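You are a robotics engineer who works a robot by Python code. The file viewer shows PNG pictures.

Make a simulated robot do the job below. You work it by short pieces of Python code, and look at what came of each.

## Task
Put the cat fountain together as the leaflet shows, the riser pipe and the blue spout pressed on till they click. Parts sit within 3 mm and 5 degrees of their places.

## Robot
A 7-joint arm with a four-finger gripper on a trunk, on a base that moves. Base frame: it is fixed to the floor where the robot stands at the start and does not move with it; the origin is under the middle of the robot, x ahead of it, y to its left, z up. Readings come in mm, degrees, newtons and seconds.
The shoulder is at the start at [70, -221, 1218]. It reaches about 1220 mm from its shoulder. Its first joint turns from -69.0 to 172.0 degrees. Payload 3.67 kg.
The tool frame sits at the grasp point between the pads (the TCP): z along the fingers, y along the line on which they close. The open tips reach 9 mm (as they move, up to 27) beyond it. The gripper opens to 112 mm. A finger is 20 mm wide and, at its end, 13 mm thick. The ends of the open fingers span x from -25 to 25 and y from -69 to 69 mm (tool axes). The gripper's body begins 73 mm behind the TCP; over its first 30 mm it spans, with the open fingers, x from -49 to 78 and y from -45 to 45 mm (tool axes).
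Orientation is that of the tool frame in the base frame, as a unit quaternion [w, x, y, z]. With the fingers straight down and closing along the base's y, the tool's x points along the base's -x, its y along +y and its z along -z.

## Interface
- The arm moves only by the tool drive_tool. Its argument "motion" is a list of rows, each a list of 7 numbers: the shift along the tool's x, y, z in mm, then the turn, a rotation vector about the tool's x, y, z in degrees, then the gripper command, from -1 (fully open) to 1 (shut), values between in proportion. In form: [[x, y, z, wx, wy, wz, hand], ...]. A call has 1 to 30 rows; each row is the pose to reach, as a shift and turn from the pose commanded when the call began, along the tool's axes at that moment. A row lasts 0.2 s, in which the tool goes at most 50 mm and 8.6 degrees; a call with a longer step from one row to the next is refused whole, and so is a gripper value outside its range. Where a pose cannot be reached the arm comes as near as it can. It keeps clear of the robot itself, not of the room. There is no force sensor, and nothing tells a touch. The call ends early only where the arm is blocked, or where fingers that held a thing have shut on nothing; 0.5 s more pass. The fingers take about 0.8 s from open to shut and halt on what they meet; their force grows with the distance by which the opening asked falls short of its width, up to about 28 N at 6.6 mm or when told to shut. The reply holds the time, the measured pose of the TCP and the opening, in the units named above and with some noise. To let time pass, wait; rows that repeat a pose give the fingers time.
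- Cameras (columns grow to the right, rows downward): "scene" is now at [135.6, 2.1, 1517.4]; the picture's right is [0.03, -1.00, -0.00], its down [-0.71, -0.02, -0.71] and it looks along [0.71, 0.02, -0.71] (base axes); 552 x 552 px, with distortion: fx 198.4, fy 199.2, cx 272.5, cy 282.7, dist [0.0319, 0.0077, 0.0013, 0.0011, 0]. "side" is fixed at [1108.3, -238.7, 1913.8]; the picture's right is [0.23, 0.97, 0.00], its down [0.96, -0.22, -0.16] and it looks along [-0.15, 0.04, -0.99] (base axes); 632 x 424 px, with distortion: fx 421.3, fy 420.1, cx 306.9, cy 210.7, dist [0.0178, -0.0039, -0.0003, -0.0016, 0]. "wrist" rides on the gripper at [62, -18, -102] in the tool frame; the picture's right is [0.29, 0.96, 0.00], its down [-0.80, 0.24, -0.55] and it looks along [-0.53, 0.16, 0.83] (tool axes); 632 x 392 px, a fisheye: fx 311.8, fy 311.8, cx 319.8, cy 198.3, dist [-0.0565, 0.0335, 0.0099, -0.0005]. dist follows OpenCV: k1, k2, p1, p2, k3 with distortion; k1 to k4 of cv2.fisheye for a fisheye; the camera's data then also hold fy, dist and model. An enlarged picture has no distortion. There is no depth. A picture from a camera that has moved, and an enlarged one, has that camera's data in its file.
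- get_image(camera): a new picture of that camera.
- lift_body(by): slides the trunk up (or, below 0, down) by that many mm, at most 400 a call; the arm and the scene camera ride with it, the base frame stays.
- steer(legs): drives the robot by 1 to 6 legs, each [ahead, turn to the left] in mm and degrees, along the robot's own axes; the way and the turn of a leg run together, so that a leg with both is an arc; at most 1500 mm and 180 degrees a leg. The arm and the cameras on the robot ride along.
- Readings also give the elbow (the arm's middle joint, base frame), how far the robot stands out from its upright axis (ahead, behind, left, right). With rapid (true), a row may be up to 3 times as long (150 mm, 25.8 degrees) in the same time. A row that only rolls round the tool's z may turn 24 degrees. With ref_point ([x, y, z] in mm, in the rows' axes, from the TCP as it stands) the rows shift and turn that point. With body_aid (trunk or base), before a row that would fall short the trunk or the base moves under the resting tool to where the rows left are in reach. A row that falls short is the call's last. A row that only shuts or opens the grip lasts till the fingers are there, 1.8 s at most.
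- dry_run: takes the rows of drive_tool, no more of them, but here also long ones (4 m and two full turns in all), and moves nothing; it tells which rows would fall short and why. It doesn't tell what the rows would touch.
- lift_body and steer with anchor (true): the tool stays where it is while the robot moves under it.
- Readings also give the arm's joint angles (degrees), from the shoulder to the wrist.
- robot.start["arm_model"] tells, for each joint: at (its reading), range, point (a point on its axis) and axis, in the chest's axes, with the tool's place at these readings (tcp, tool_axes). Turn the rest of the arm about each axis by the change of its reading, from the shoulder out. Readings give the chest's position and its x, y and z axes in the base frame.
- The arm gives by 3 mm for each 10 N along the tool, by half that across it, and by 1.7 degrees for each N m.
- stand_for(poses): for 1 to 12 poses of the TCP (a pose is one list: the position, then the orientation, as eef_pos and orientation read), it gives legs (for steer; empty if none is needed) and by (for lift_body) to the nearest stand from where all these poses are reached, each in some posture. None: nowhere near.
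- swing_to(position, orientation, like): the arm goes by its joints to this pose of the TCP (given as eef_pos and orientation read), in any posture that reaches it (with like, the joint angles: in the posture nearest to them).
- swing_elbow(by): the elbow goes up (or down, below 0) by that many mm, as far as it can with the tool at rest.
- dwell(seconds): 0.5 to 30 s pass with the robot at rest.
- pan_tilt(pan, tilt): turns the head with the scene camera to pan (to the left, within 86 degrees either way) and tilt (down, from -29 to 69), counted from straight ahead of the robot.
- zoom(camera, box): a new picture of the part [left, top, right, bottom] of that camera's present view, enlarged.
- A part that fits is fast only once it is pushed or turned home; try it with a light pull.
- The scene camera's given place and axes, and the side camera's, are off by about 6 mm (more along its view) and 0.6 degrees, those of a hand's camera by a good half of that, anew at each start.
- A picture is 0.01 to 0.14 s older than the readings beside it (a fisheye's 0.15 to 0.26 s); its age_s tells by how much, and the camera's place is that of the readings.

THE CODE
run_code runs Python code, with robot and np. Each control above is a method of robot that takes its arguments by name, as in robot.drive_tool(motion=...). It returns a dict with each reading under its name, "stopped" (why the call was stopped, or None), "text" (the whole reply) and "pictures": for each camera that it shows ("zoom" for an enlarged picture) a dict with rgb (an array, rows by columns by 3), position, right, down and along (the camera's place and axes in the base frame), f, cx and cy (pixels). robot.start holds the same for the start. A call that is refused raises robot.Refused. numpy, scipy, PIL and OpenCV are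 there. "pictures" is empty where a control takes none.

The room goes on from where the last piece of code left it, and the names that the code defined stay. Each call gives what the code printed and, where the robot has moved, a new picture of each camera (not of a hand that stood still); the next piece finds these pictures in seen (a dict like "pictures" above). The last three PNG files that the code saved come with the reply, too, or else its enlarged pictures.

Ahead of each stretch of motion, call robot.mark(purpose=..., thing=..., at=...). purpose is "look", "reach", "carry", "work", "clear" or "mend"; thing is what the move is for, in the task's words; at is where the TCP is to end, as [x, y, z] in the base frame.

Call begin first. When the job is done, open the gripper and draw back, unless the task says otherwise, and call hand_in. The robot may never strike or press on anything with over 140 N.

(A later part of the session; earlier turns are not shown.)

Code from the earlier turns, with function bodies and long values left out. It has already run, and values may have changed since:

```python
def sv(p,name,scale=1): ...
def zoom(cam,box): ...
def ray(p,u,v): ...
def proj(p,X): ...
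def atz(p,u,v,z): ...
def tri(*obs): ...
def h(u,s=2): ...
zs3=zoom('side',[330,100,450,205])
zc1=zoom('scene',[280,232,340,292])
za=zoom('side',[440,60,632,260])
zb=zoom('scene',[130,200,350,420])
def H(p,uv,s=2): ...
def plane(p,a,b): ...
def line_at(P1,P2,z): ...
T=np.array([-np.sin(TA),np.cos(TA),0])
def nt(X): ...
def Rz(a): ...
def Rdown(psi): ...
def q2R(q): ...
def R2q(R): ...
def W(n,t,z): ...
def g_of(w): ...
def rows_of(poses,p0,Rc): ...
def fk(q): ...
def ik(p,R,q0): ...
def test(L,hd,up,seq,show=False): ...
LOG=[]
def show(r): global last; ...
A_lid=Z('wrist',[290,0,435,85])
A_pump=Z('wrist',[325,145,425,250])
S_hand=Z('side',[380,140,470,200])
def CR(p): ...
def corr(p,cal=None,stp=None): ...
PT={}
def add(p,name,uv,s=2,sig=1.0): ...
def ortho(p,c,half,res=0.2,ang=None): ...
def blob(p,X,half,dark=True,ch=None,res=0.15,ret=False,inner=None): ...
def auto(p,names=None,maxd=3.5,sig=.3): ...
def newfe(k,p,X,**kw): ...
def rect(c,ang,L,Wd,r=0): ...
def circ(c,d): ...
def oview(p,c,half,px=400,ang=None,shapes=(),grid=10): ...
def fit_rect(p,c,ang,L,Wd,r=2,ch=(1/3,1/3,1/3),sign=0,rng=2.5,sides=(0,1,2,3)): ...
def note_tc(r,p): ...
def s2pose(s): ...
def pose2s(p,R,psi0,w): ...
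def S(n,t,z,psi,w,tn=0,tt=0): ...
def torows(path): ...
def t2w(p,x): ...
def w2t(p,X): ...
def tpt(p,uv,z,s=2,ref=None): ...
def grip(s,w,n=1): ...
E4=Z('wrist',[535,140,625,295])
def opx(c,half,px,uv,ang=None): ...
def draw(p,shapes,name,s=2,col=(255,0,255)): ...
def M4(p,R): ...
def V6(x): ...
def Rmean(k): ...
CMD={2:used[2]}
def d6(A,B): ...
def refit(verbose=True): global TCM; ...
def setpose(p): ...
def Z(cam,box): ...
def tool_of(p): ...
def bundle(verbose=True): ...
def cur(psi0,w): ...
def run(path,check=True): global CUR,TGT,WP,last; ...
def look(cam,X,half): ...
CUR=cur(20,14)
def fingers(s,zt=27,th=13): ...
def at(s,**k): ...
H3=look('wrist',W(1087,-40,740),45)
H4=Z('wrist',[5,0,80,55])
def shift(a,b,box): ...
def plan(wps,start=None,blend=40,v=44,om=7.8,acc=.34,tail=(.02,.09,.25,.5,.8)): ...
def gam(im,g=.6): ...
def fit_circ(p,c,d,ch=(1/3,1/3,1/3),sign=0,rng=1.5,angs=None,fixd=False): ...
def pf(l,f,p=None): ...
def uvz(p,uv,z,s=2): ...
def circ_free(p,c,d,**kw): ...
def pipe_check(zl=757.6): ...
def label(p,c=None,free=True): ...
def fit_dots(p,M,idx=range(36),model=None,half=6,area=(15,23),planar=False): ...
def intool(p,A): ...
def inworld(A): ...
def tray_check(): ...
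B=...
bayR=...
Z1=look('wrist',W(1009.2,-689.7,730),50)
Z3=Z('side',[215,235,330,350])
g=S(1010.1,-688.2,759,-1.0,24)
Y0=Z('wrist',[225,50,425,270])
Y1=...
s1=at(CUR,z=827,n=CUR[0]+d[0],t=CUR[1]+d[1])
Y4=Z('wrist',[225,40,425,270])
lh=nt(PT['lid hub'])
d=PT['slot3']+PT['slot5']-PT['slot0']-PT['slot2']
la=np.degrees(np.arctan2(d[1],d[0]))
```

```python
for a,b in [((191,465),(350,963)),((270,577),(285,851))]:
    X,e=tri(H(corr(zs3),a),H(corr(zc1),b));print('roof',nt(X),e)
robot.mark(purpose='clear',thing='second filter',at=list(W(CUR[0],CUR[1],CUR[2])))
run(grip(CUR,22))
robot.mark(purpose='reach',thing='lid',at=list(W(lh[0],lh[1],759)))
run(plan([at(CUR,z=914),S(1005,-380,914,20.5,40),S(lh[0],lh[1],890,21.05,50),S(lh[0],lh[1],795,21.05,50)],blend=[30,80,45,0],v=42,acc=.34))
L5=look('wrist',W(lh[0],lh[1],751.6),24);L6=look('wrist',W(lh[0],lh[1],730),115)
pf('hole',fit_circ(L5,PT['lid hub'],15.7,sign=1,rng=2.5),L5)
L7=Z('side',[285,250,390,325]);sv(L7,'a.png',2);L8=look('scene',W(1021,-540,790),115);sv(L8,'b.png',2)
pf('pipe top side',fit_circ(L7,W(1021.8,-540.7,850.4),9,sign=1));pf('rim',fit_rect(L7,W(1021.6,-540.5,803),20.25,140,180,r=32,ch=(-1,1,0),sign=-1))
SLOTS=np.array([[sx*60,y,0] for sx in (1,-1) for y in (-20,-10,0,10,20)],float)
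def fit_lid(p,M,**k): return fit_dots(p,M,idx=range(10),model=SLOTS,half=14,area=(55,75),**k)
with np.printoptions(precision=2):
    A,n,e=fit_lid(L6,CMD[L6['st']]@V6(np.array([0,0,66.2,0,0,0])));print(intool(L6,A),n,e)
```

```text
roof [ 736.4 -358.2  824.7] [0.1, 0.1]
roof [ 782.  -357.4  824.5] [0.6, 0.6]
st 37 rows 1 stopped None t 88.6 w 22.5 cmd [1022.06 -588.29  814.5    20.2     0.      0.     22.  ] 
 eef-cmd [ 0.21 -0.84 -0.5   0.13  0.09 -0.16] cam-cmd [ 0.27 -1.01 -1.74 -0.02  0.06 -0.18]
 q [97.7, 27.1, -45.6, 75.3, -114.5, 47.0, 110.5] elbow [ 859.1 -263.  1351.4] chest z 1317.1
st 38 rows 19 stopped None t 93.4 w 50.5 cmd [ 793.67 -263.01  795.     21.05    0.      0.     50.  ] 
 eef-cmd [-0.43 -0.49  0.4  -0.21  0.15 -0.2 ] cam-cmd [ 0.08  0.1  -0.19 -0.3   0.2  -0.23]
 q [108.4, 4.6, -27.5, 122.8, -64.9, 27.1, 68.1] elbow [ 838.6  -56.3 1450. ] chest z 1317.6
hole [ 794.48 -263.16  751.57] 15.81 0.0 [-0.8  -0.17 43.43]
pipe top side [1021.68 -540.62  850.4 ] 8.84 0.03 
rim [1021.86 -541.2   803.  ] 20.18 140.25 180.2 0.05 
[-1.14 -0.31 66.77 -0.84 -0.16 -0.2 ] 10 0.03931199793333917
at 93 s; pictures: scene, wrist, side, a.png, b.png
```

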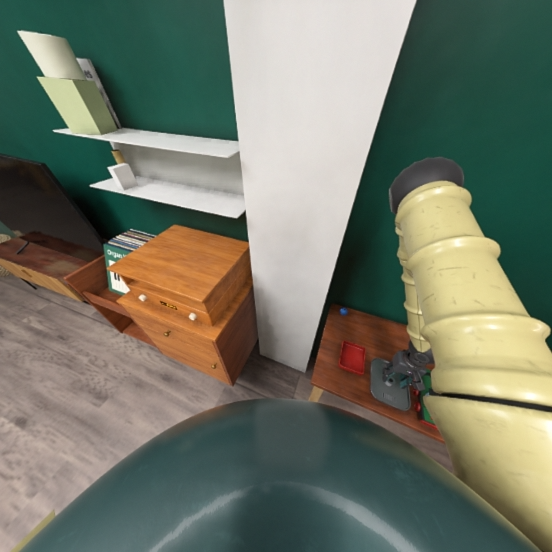

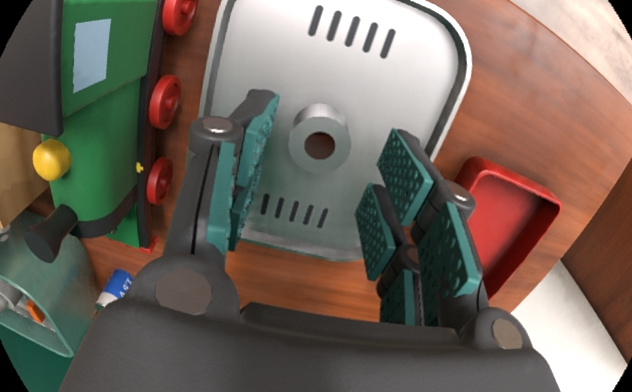

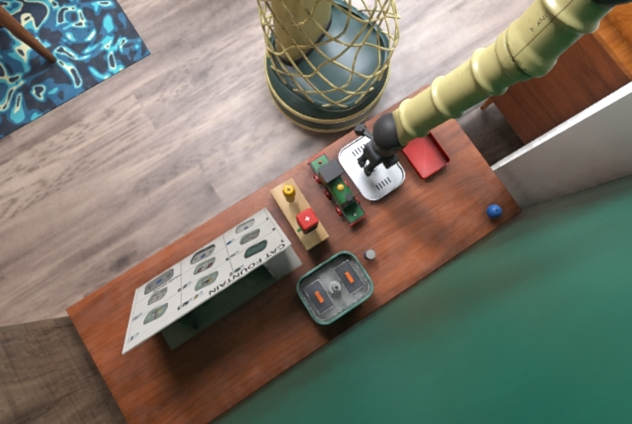

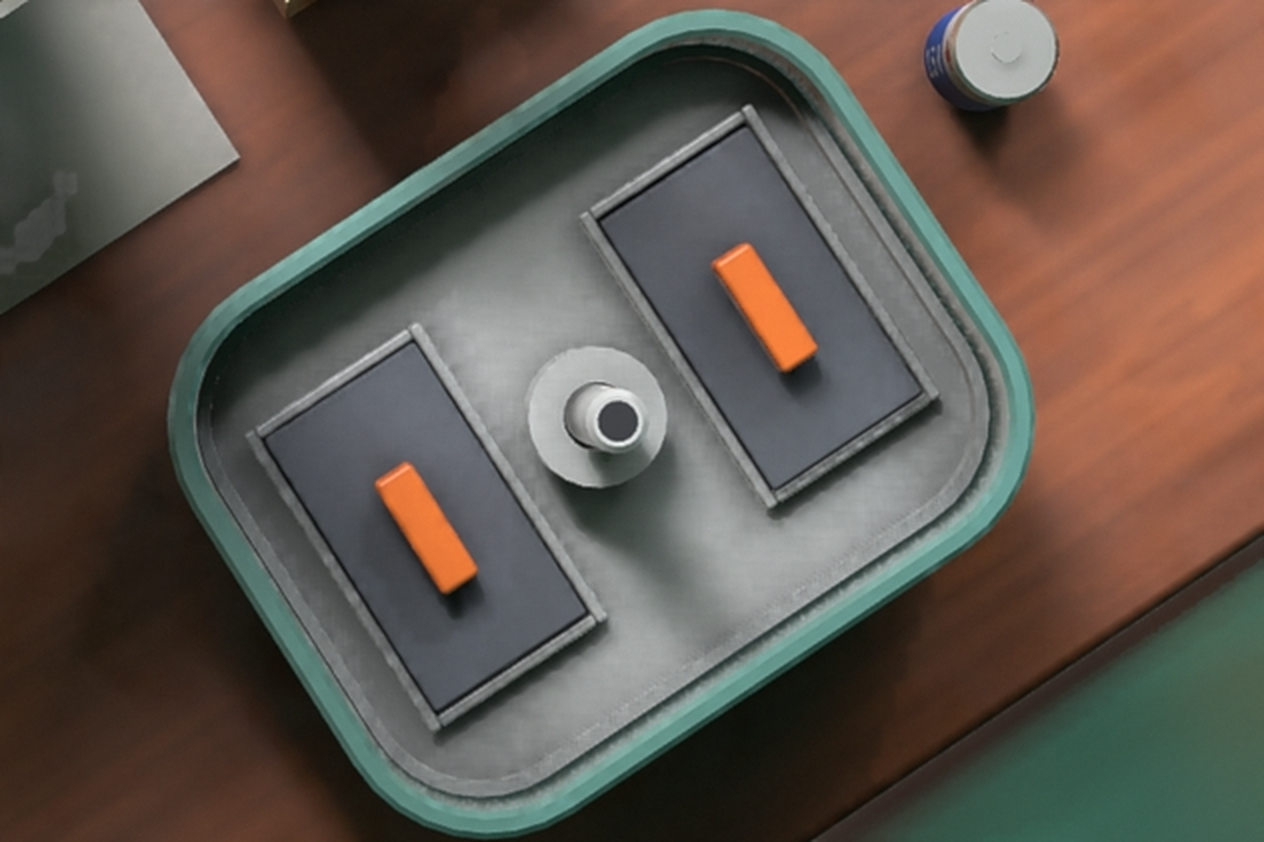

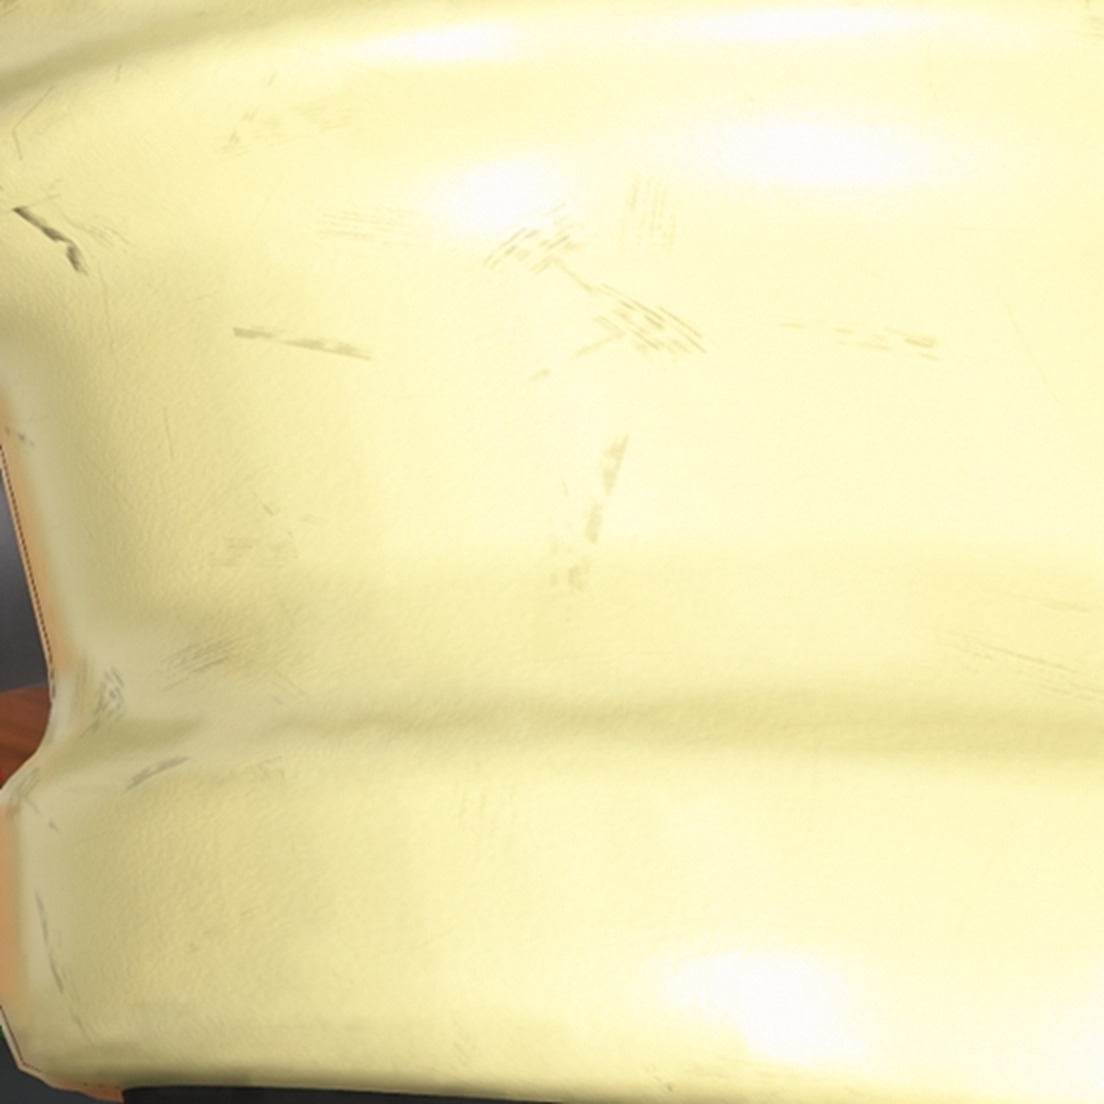

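```python
g=S(794.3,-263.1,759,21.1,46)
run(plan([g],v=18,acc=.5,tail=(.15,.6))+grip(g,20))
def lid_check(side=True):
    U1=Z('wrist',[215,0,470,265])
    with np.printoptions(precision=2):
        A,n,e=fit_lid(U1,CMD[U1['st']]@V6(np.array([0,0,30.5,0,0,0])));print('in tool',intool(U1,A),n,e)
        T2=look('wrist',t2w(WP,[0,0,7.5]),22);pf('hole',fit_circ(T2,t2w(T2,[0,0,7.6]),15.7,sign=1),T2)
    return A,U1
A,U1=lid_check()
assert 25<last['gripper_width']<33
robot.mark(purpose='carry',thing='lid',at=list(W(1021.6,-540.3,838)))
run(plan([at(CUR,z=885,t=-255),S(1000,-345,912,104,20),S(1021.6,-440,912,110.2,20),S(1021.6,-540.2,912,110.2,20),S(1021.6,-540.2,898,110.2,20)],blend=[45,60,40,10,0],v=40,acc=.25))
A,U1=lid_check()
U2=Z('side',[280,245,392,330]);sv(U2,'a.png',2)
```

```text
st 39 rows 5 stopped None t 94.9 w 27.9 cmd [ 794.3 -263.1  759.    21.1    0.     0.    20. ] 
 eef-cmd [-0.78 -0.5   0.1  -0.08  0.24 -0.01] cam-cmd [ 0.26 -1.75  0.26 -0.08  0.13 -0.01]
 q [103.9, 4.5, -26.8, 119.7, -61.9, 28.4, 66.7] elbow [ 845.3  -51.  1409.7] chest z 1317.5
in tool [ 0.07  0.72 29.85 -0.47 -0.06  0.03] 6 0.02111804022877095
hole [ 794.32 -262.15  751.4 ] 15.92 0.03 [-0.05  0.95  7.6 ]
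st 40 rows 23 stopped None t 100.2 w 27.9 cmd [1021.6 -540.2  898.   110.2    0.     0.    20. ] 
 eef-cmd [ 0.26 -0.09 -1.3   0.12  0.23  0.  ] cam-cmd [ 0.42 -0.6  -0.77  0.14  0.15  0.05]
 q [111.6, 25.3, -43.7, 84.6, -127.7, 41.9, 26.4] elbow [ 842.7 -255.8 1462.9] chest z 1318.6
in tool [-0.33 -0.14 29.56  0.41  0.03  0.08] 5 0.016267422478250637
hole [1021.49 -539.64  890.4 ] 15.91 0.03 [-0.56  0.1   7.6 ]
at 100 s; pictures: scene, wrist, side, a.png
```

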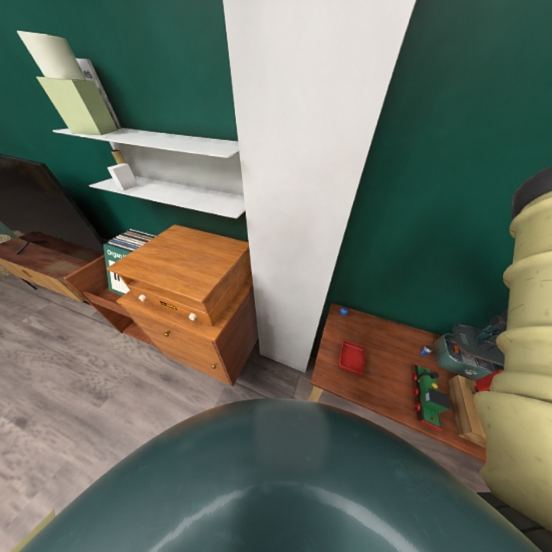

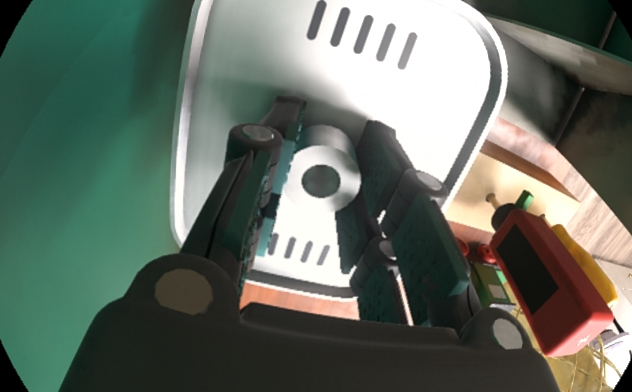

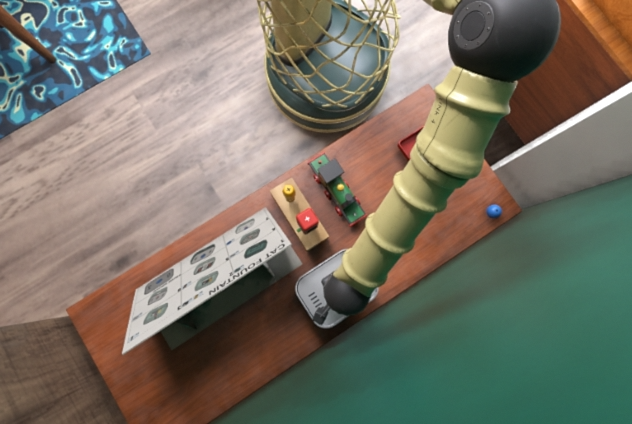

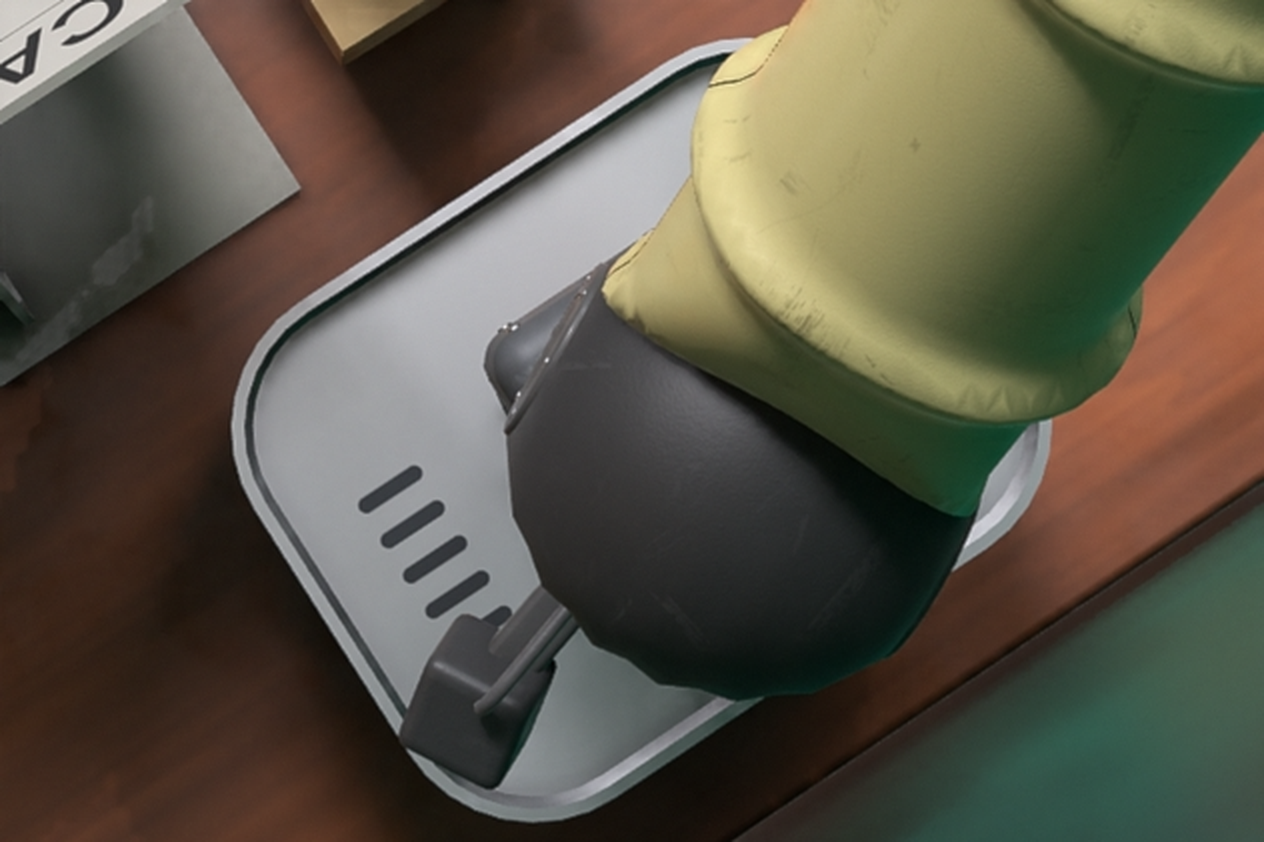

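```python
def lid_side(U2):
    M=CMD[U2['st']]@V6(np.array([-.4,0,29.8,0,0,0]))
    with np.printoptions(precision=2):
        B_,n,e=fit_lid(U2,M,planar=True);print('side',inworld(B_),n,e)
    f=fit_rect(U2,M[:3,3]+[0,0,8],20.2,140.3,180.3,r=36,ch=(0,0,1),sign=-1,sides=(2,3),rng=2);pf('rim',f)
    a=np.radians(f[1]);c=f[0]+np.array([np.cos(a),np.sin(a),0])*(140.3-f[2])/2+np.array([-np.sin(a),np.cos(a),0])*(180.3-f[3])/2
    pf('rim centre',(c,f[1]));return nt(c),f[1]
c,a=lid_side(U2)
U3=Z('wrist',[165,0,515,300]);pf('wrist rim',fit_rect(U3,t2w(U3,[0,0,22]),20.2,140,180,r=36,sides=(0,2,3)),U3)
```

```text
side [1021.64 -540.7   868.2   110.27    0.      0.  ] 4 0.007309744672284069
rim [1021.74 -540.83  876.2 ] 20.17 140.3 180.3 0.05 
rim centre [1021.74 -540.83  876.2 ] 20.17 
wrist rim [1021.64 -539.96  876.  ] 20.06 140.0 180.0 0.02 [-0.24 -0.05 22.  ]
at 100 s; pictures: 312_zoom.png
```

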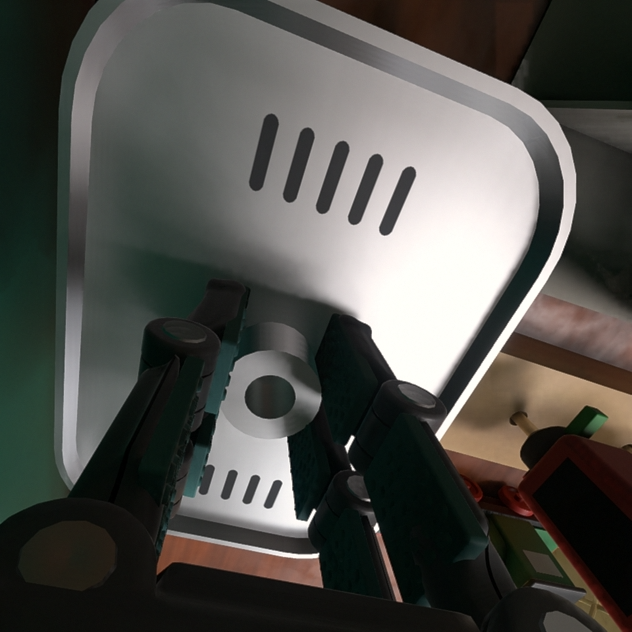

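```python
run(plan([at(CUR,z=847,t=CUR[1]-.5)],v=11,acc=.3,tail=(.1,.5)))
U2=Z('side',[280,245,392,330]);c,a=lid_side(U2)
d=np.array([1021.8,-541.1])-c[:2];print(d)
assert np.abs(d).max()<1.6
s1=at(CUR,n=CUR[0]+d[0],t=CUR[1]+d[1],z=845)
run([s1]+plan([at(s1,z=835)],start=s1,v=5,acc=.7,tail=(.2,.6)))
U2=Z('side',[280,245,392,330]);c,a=lid_side(U2)
A,U1=lid_check()
V1=look('wrist',t2w(WP,[0,0,-14]),14);pf('pipe',circ_free(V1,t2w(V1,[0,0,-14]),9,sign=1),V1)
U6=look('scene',W(1021,-540,790),120);sv(U6,'a.png',2)
```

```text
st 41 rows 8 stopped None t 102.2 w 27.9 cmd [1021.6 -540.7  847.   110.2    0.     0.    20. ] 
 eef-cmd [ 0.61 -0.99 -0.9   0.03  0.16  0.  ] cam-cmd [ 0.1  -0.21 -0.51  0.09  0.22  0.02]
 q [107.1, 27.2, -40.3, 81.9, -126.3, 39.6, 26.0] elbow [ 853.7 -266.3 1424.6] chest z 1317.2
side [1021.06 -541.55  817.2   110.34    0.      0.  ] 4 0.011299306244893614
rim [1021.16 -541.7   825.2 ] 20.17 140.3 180.3 0.04 
rim centre [1021.16 -541.7   825.2 ] 20.17 
[0.6 0.6]
st 42 rows 5 stopped None t 103.3 w 27.9 cmd [1022.24 -540.1   835.    110.2     0.      0.     20.  ] 
 eef-cmd [ 0.12 -0.58  3.2   0.03  0.16  0.  ] cam-cmd [ 0.6  -0.44  2.76  0.01  0.06  0.1 ]
 q [106.1, 27.4, -39.7, 81.2, -125.9, 39.4, 26.0] elbow [ 851.  -268.8 1417.1] chest z 1319.1
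side [1022.3  -540.4   805.2   110.34    0.      0.  ] 4 0.01789375428876383
rim [1022.08 -540.64  813.2 ] 20.11 140.3 180.3 0.04 
rim centre [1022.08 -540.64  813.2 ] 20.11 
in tool [-0.29 -0.16 29.39  0.86  0.25  0.07] 5 0.04074366188933709
hole [1022.  -539.4  827.4] 16.05 0.06 [-0.7   0.23  7.6 ]
pipe [1024.95 -548.37  859.38] 10.22 0.17 [  8.3   -2.61 -24.38]
at 103 s; pictures: scene, wrist, side, a.png
```

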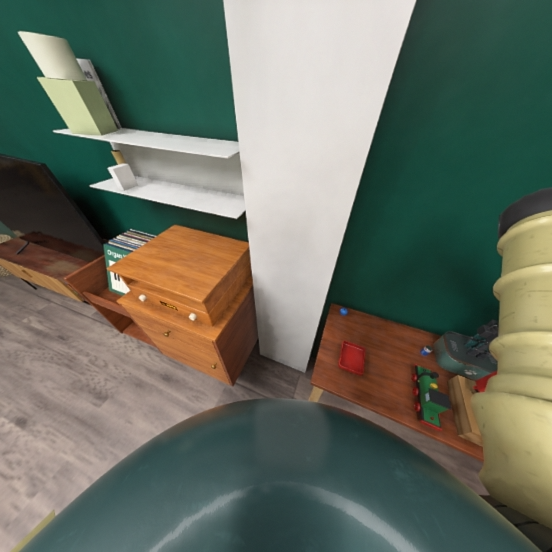

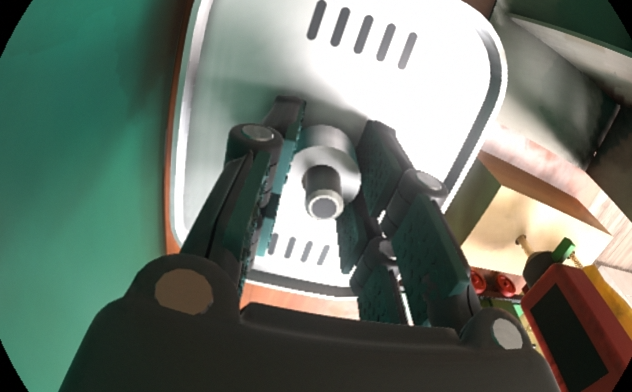

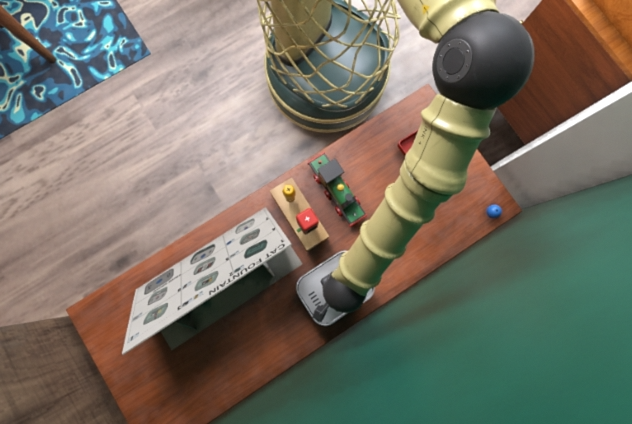

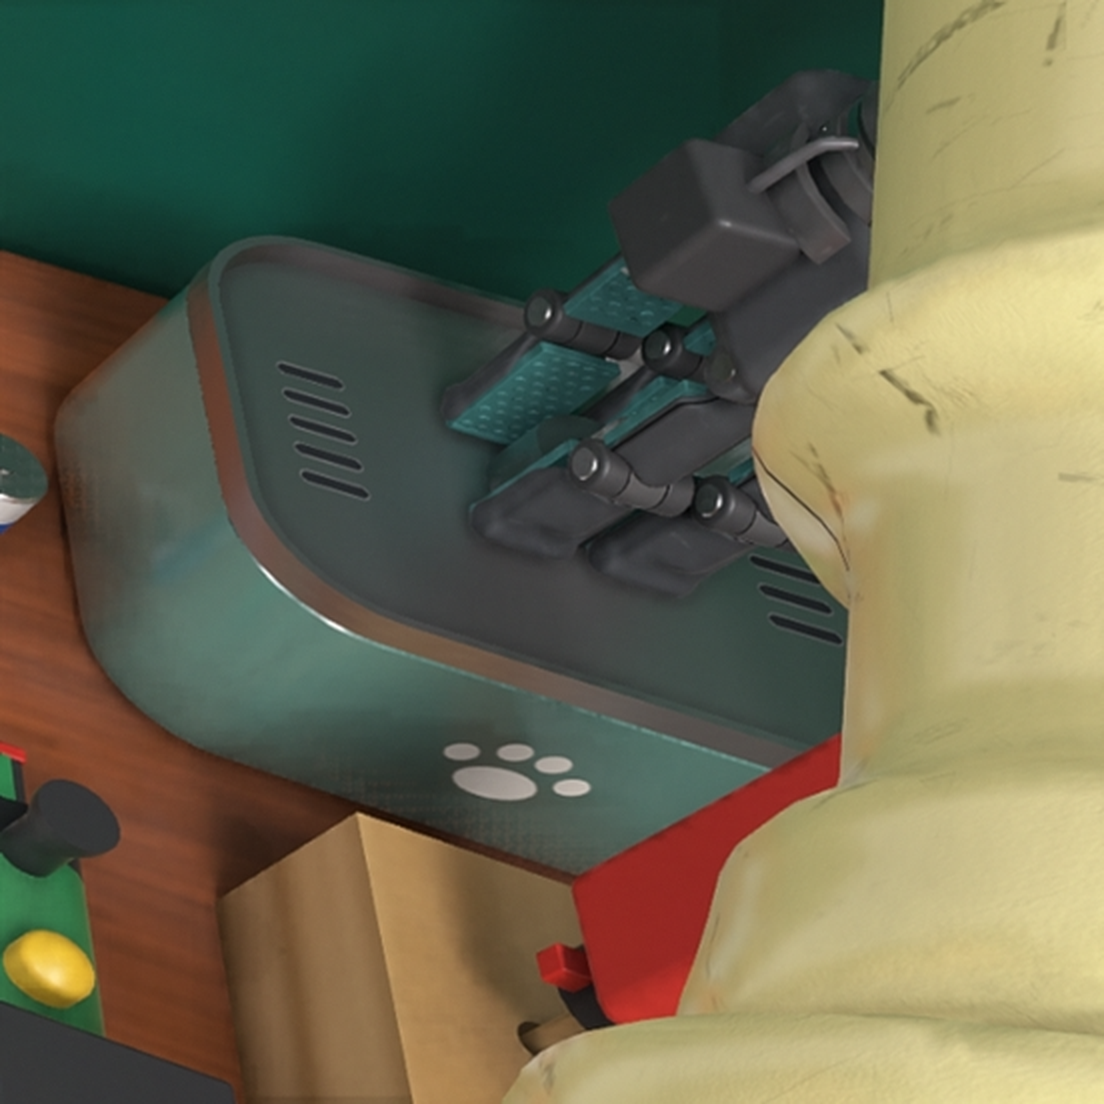

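```python
def in_tool(p,dz=0):
    q=dict(corr(p));o,R=tool_of(p);o=o+[0,0,dz]
    q['position']=(q['position']-o)@R
    for k in ('right','down','along'): q[k]=q[k]@R
    return q
for a,b in [((1236,138),(722,222)),((1107,330),(690,143)),((1017,392),(612,205))]:
    print('box',*tri(H(in_tool(S_hand),a),H(in_tool(U6,3.5),b)))
sp=PT['spout top'];print(nt(sp))
for z in (720,1000):
    b=line_at(plane(corr(za),(797,628),(1264,480)),plane(corr(zb),(281,0),(445,515)),z);b2=line_at(plane(corr(za),(797,628),(1264,480)),(T,71.5),z);print('wall',nt(b),nt(b2))
o,d=ray(*H(corr(A_pump),(566,1200)));print(nt(o+d*(71.5-o@T)/(d@T)))
o,d=ray(*H(corr(E4),(930,1226)));print(nt(o+d*(71.5-o@T)/(d@T)))
for p,nm in ((H3,'a.png'),(E4,'b.png')):
    draw(p,[circ([sp[0],sp[1],z],36) for z in (717.6,731.6)],nm)
```

```text
box [ -47.6   14.8 -116.9] [0.9, 0.9]
box [ -47.9  -14.1 -115.5] [1.7, 1.7]
box [-47.7 -14.  -84.1] [1.4, 1.4]
[1088.5  -40.3  744.9]
wall [1134.8   64.6  720. ] [1136.6   71.5  720. ]
wall [1135.7   68.6 1000. ] [1136.5   71.5 1000. ]
[1136.9   71.5  680. ]
[1136.5   71.5  714. ]
at 103 s; pictures: a.png, b.png
```

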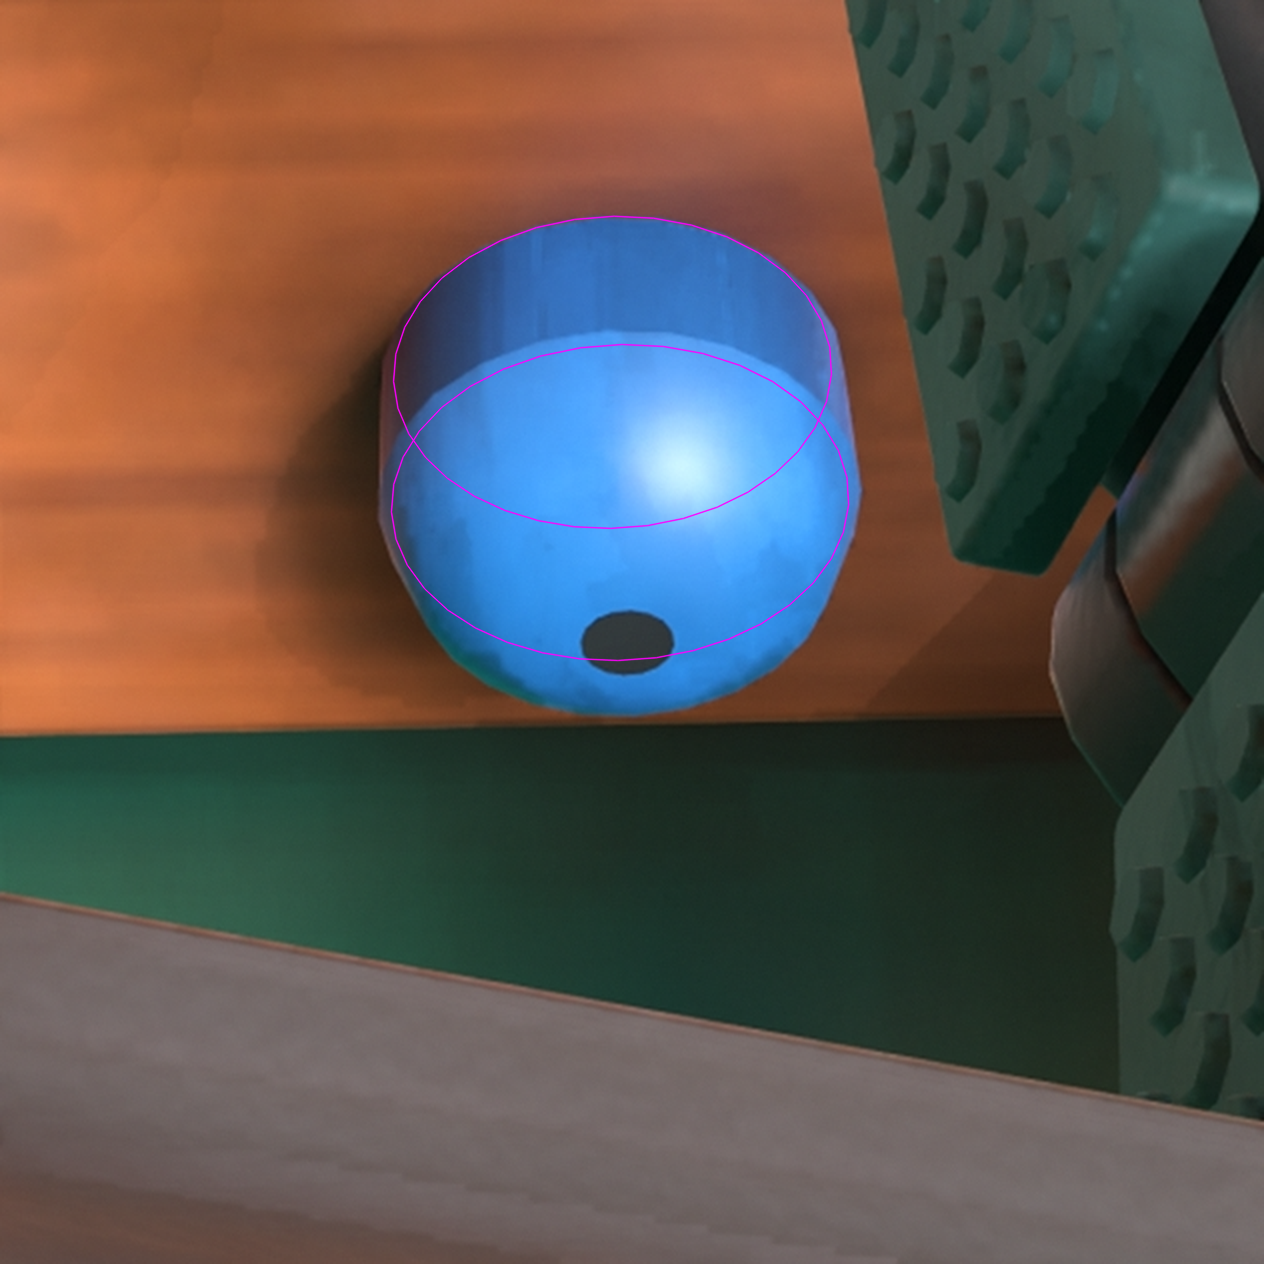

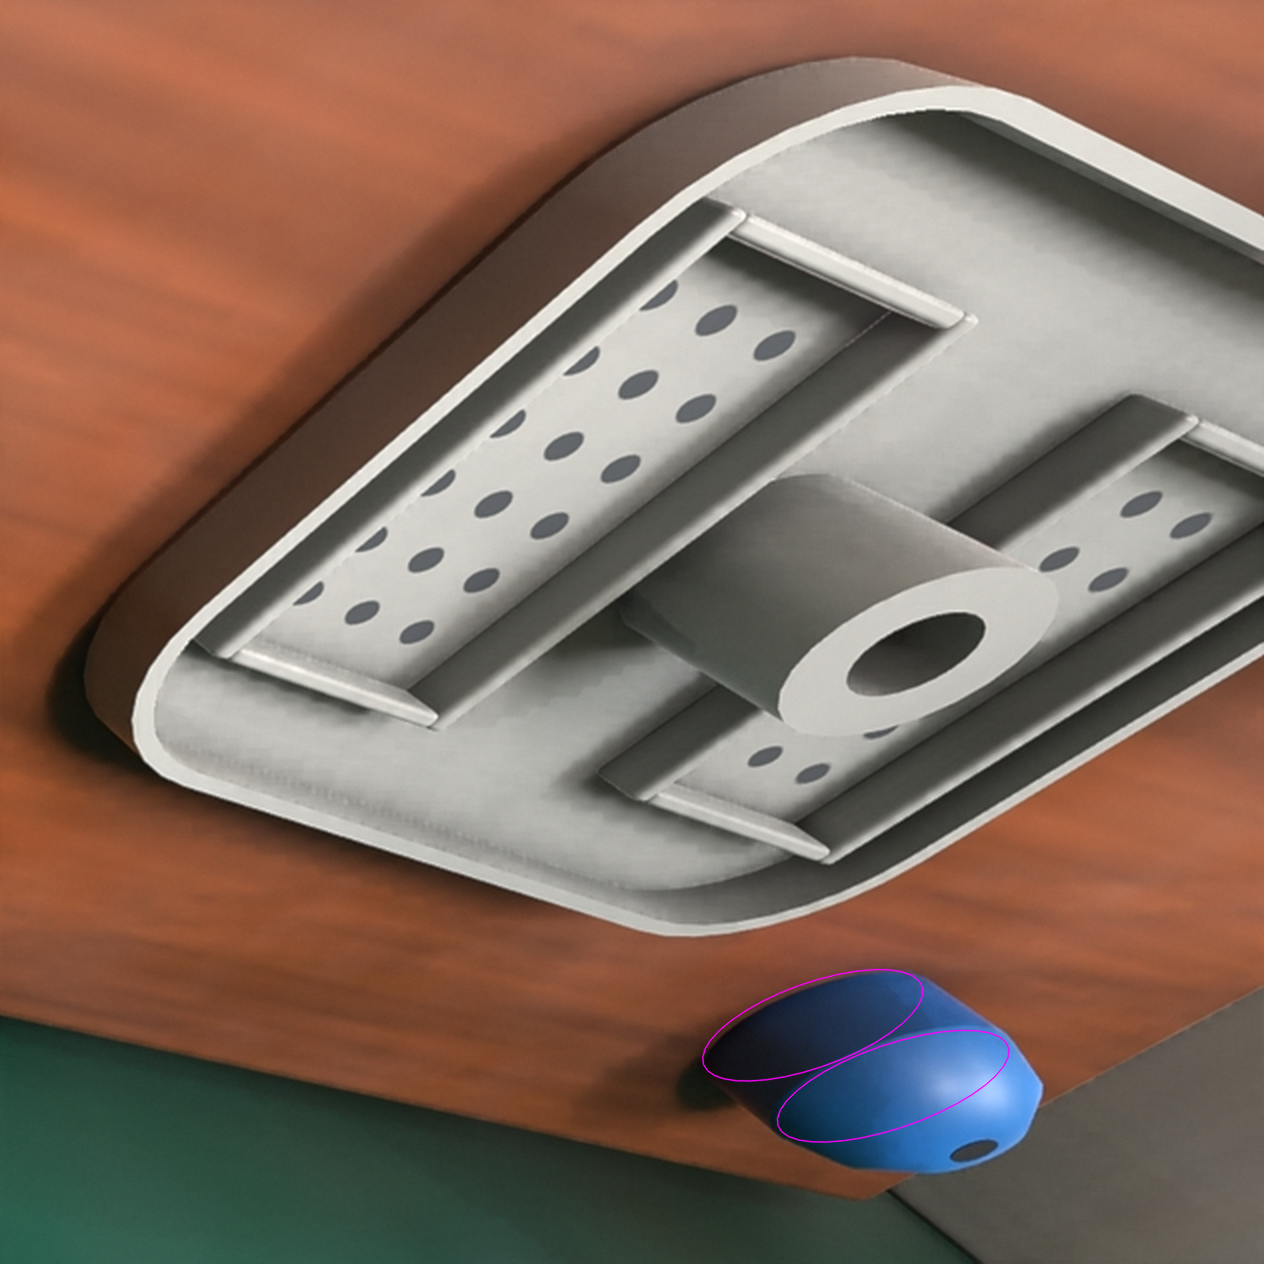

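```python
def forearm_gap():
    e=nt(np.array(last['elbow']));p,R=s2pose(CUR);w=nt(p-221.5*R[:,2]);u=(e-w)[:2];u/=np.linalg.norm(u);r=np.array([989,70])-w[:2]
    print('forearm axis to pillar corner',abs(r[0]*u[1]-r[1]*u[0]),'wrist',w)
robot.mark(purpose='clear',thing='lid',at=list(W(CUR[0],CUR[1],895)))
s0=at(CUR,z=838.5);s=at(s0,w=46)
run([s0,s]+plan([at(s,z=895,w=50)],start=s,v=28,acc=.4,tail=(.1,.5)))
X1=Z('wrist',[200,0,470,250]);X2=look('wrist',W(1021.7,-540.6,850),16)
with np.printoptions(precision=2):
    A,n,e=fit_lid(X1,CMD[X1['st']]@V6(np.array([0,0,86,0,0,0])));print('lid',inworld(A),n,e);LIDM=A
pf('pipe',fit_circ(X2,W(1021.7,-540.3,850.4),9,sign=1),X2)
robot.mark(purpose='reach',thing='blue spout',at=list(W(1084.9,-40.3,750.5)))
run(plan([S(1022,-480,900,100,52),S(1030,-110,860,26,54,0,-8),S(1062,-44,812,20.2,54,0,-9)],blend=[25,70,0]))
forearm_gap()
X4=look('wrist',PT['spout top']-[0,0,10],36);pf('spout',fit_circ(X4,PT['spout top'],7,ch=(0,0,1),sign=1,rng=2.5),X4)
X5=Z('side',[285,250,390,325]);sv(X5,'a.png',2)
pf('pipe top side',fit_circ(X5,W(1021.8,-540.7,850.4),9,sign=1));pf('lid rim',fit_rect(X5,W(1021.6,-540.5,816.7),20.25,140,180,r=36,ch=(0,0,1),sign=-1))
with np.printoptions(precision=2):
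    LIDS,n,e=fit_lid(X5,M4(W(1021.8,-541,808.8),Rdown(110.2)),planar=True);print('lid side',inworld(LIDS),n,e)
```

```text
st 43 rows 7 stopped None t 105.4 w 49.5 cmd [1022.24 -540.1   895.    110.2     0.      0.     50.  ] 
 eef-cmd [-0.61 -0.53  0.5   0.12  0.23  0.  ] cam-cmd [ 0.32  0.01 -0.83  0.19  0.12 -0.01]
 q [111.3, 25.3, -43.7, 84.4, -127.4, 41.9, 26.4] elbow [ 845.7 -255.3 1461.2] chest z 1317.4
lid [1023.01 -540.23  807.97  110.07   -0.07   -0.14] 10 0.014688425544747474
pipe [1022.12 -541.22  850.4 ] 8.95 0.03 [ 1.12  0.13 44.6 ]
st 44 rows 17 stopped None t 109.6 w 52.6 cmd [1062.   -44.   812.    20.2    0.    -9.    54. ] 
 eef-cmd [-0.01 -1.62  0.2   0.03  0.15  0.26] cam-cmd [-0.4  -0.03  0.63 -0.13  0.24  0.25]
 q [105.7, -12.2, -27.1, 91.6, -104.8, 26.3, 134.2] elbow [ 783.3   85.6 1425.8] chest z 1317.2
forearm axis to pillar corner 82.68524265585302 wrist [1027.3  -44.  1030.8]
spout [1089.12  -40.23  744.93] 7.06 0.03 [-16.34   3.57  70.49]
pipe top side [1021.49 -540.71  850.4 ] 8.84 0.06 
lid rim [1022.27 -540.29  816.7 ] 20.12 140.41 180.28 0.04 
lid side [1022.41 -540.18  808.8   110.11    0.      0.  ] 10 0.03912339084854466
at 110 s; pictures: scene, wrist, side, a.png
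```

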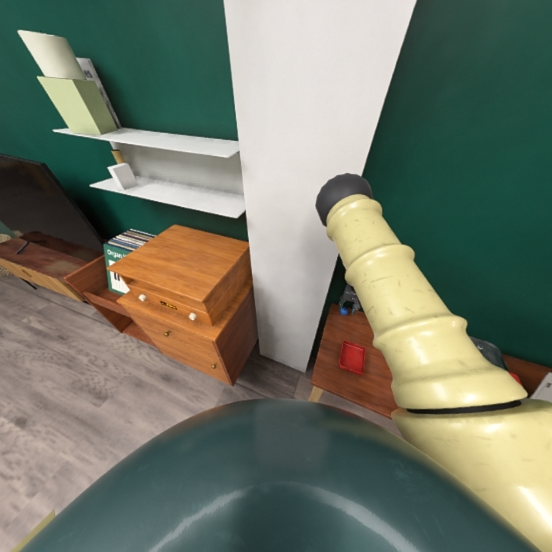

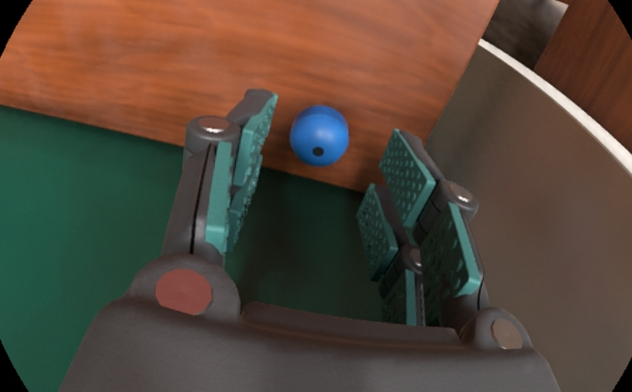

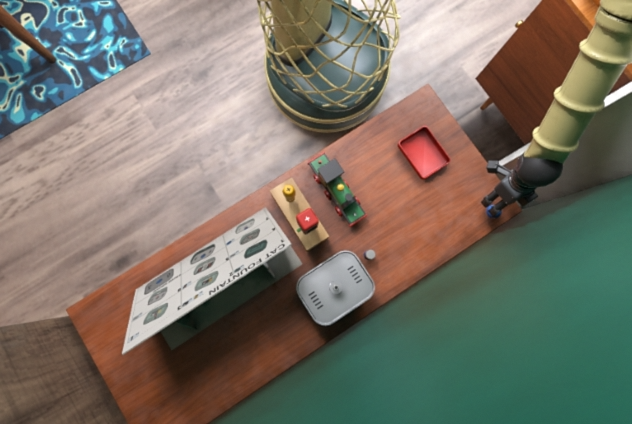

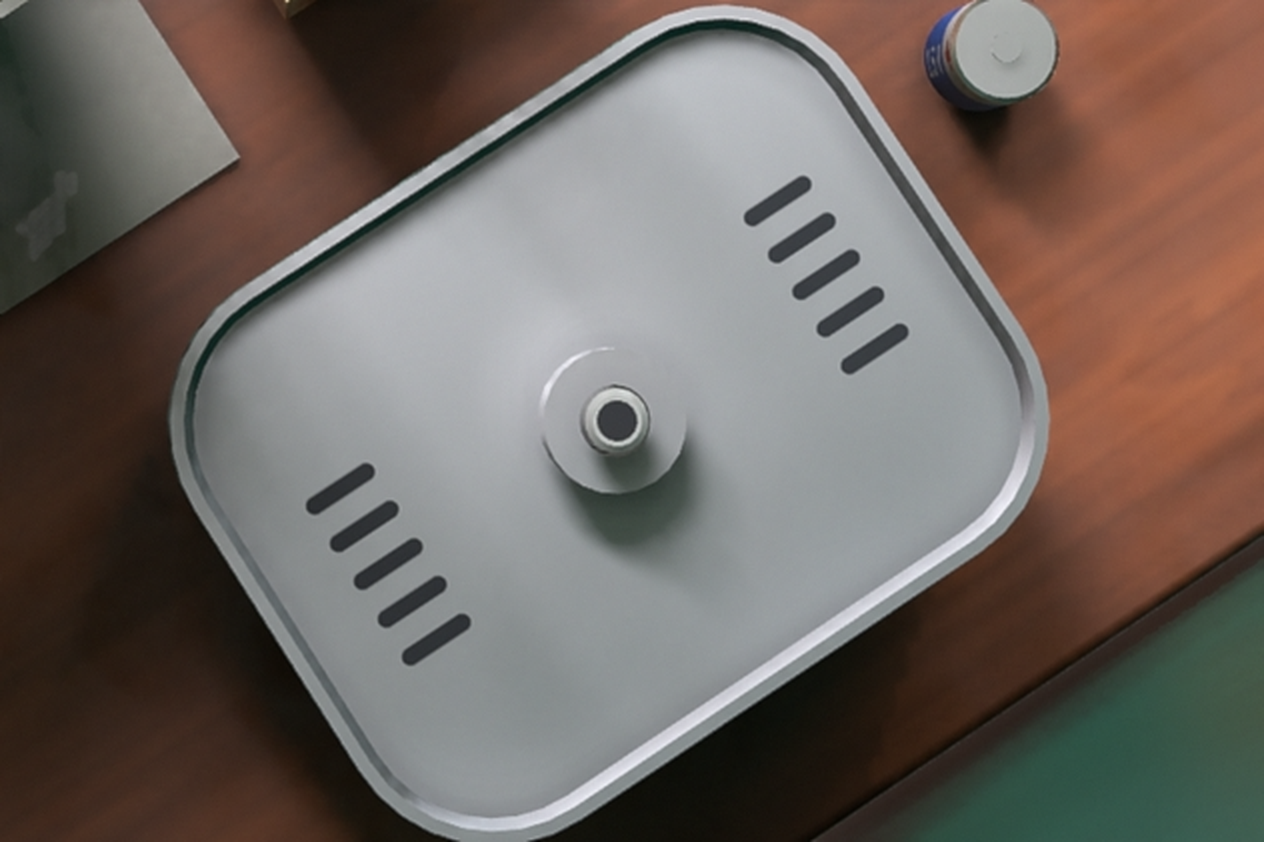

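```python
g=S(1085.2,-40.2,750.4,20.2,50,0,-9)
run(plan([S(1080,-40.2,783,20.2,52,0,-9),g],blend=12,v=16,acc=.4,tail=(.08,.3,.7)))
forearm_gap()
def spout_check(name='a.png'):
    p=Z('wrist',[245,100,405,230]);o,R=tool_of(p)
    c=t2w(p,[0,0,23])+[0,0,17.3]
    f=fit_circ(p,c,7,ch=(0,0,1),sign=1,rng=2.5);pf('spout top',f,p)
    draw(p,[circ(f[0]-[0,0,z],38) for z in (13.6,27.1)],name)
    return p,f
X6,f=spout_check()
```

```text
st 45 rows 7 stopped None t 111.4 w 49.2 cmd [1085.2  -40.2  750.4   20.2    0.    -9.    50. ] 
 eef-cmd [-0.12 -1.61 -0.7   0.16  0.03 -0.2 ] cam-cmd [-0.55 -1.61 -0.54  0.07 -0.04 -0.23]
 q [98.2, -11.2, -28.6, 83.2, -104.8, 26.4, 137.6] elbow [ 798.    80.3 1360.6] chest z 1318.1
forearm axis to pillar corner 72.94441067934741 wrist [1050.5  -40.2  969.2]
spout top [1088.85  -39.2   744.98] 7.08 0.03 [-2.77  0.96  5.92]
at 111 s; pictures: scene, wrist, side, a.png
```

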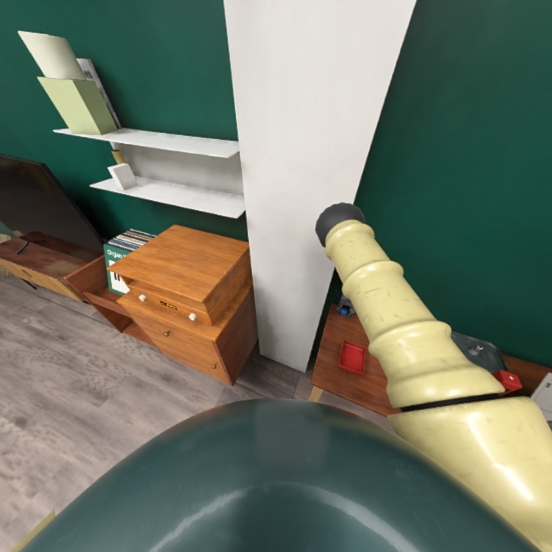

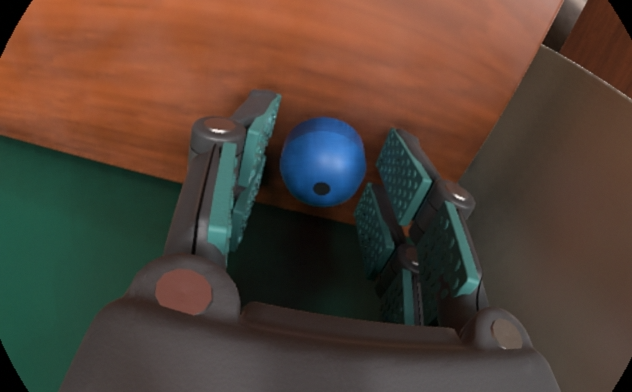

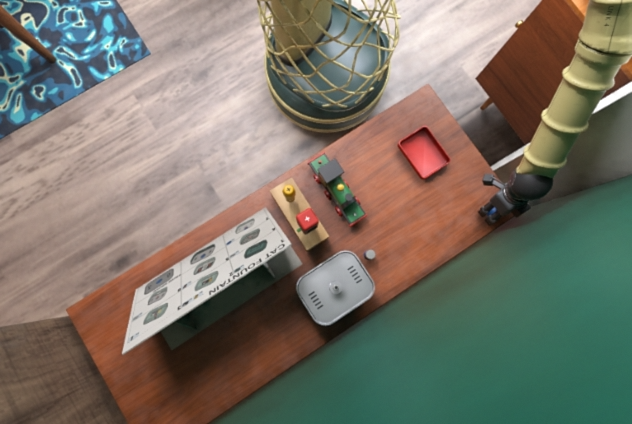

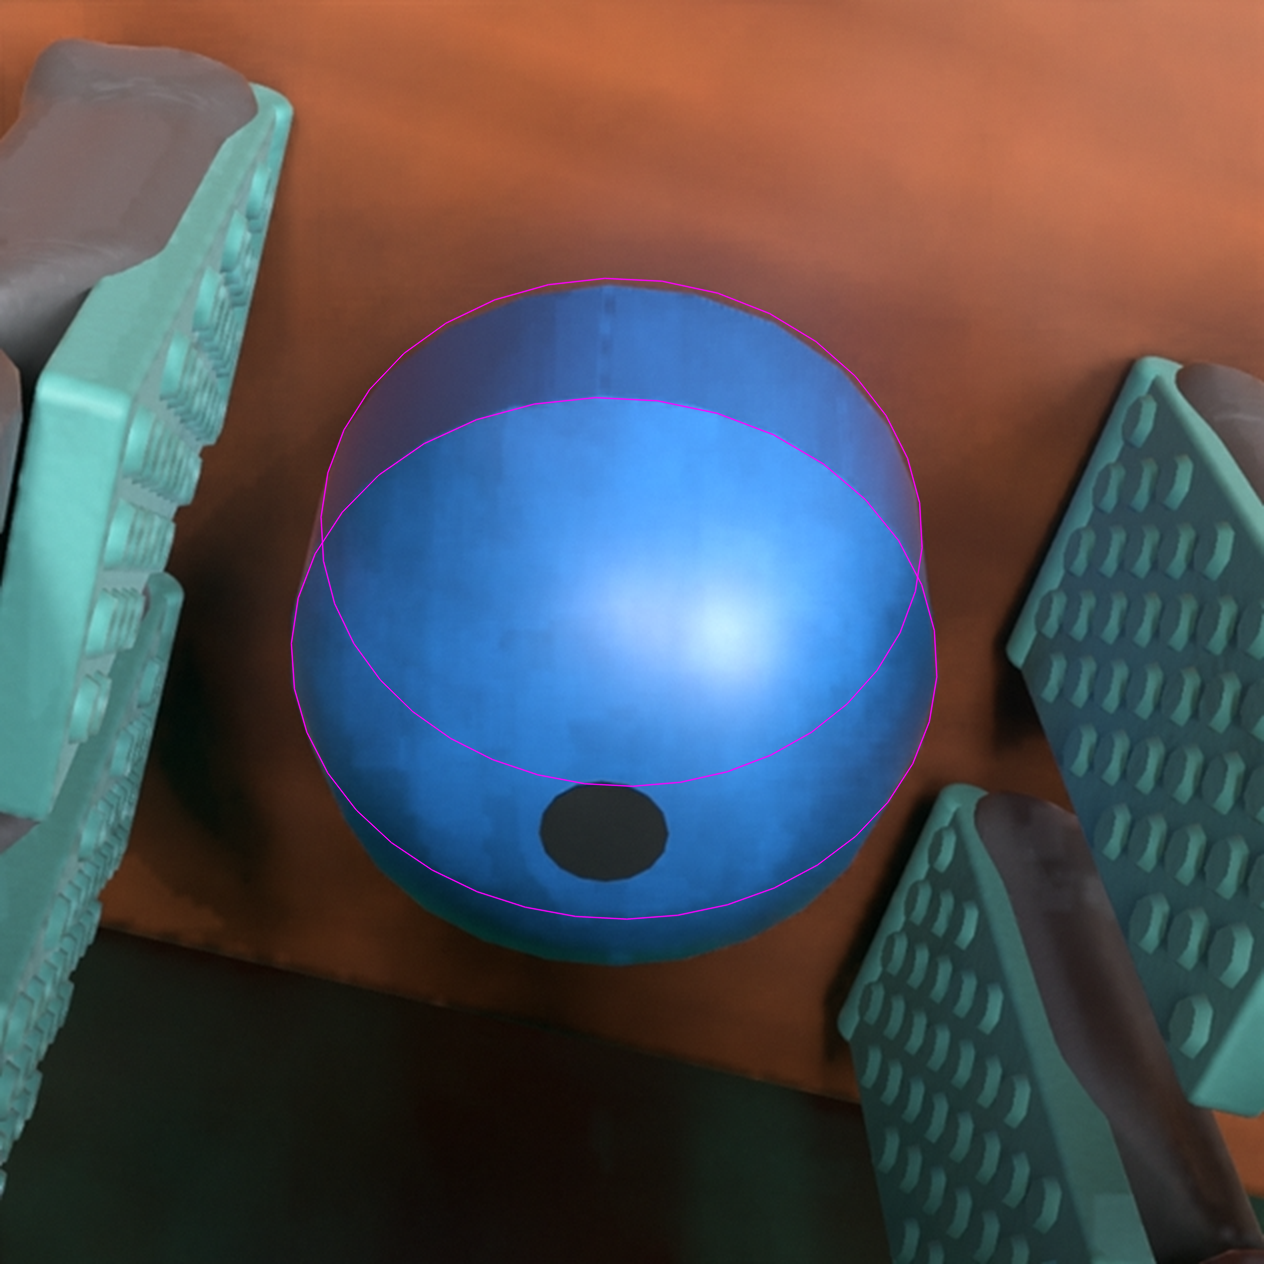

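```python
run(grip(CUR,26))
X7,f=spout_check()
```

```text
st 46 rows 1 stopped None t 111.9 w 36.0 cmd [1085.2  -40.2  750.4   20.2    0.    -9.    26. ] 
 eef-cmd [ 0.88 -0.9   0.7   0.06  0.16 -0.21] cam-cmd [ 0.35 -2.22  0.47  0.09  0.04 -0.21]
 q [98.3, -11.2, -28.7, 83.2, -104.9, 26.6, 137.7] elbow [ 799.6   81.  1358.3] chest z 1318.0
spout top [1088.18  -39.71  744.98] 7.04 0.03 [-2.1   0.47  5.82]
at 112 s; pictures: scene, wrist, side, a.png
```

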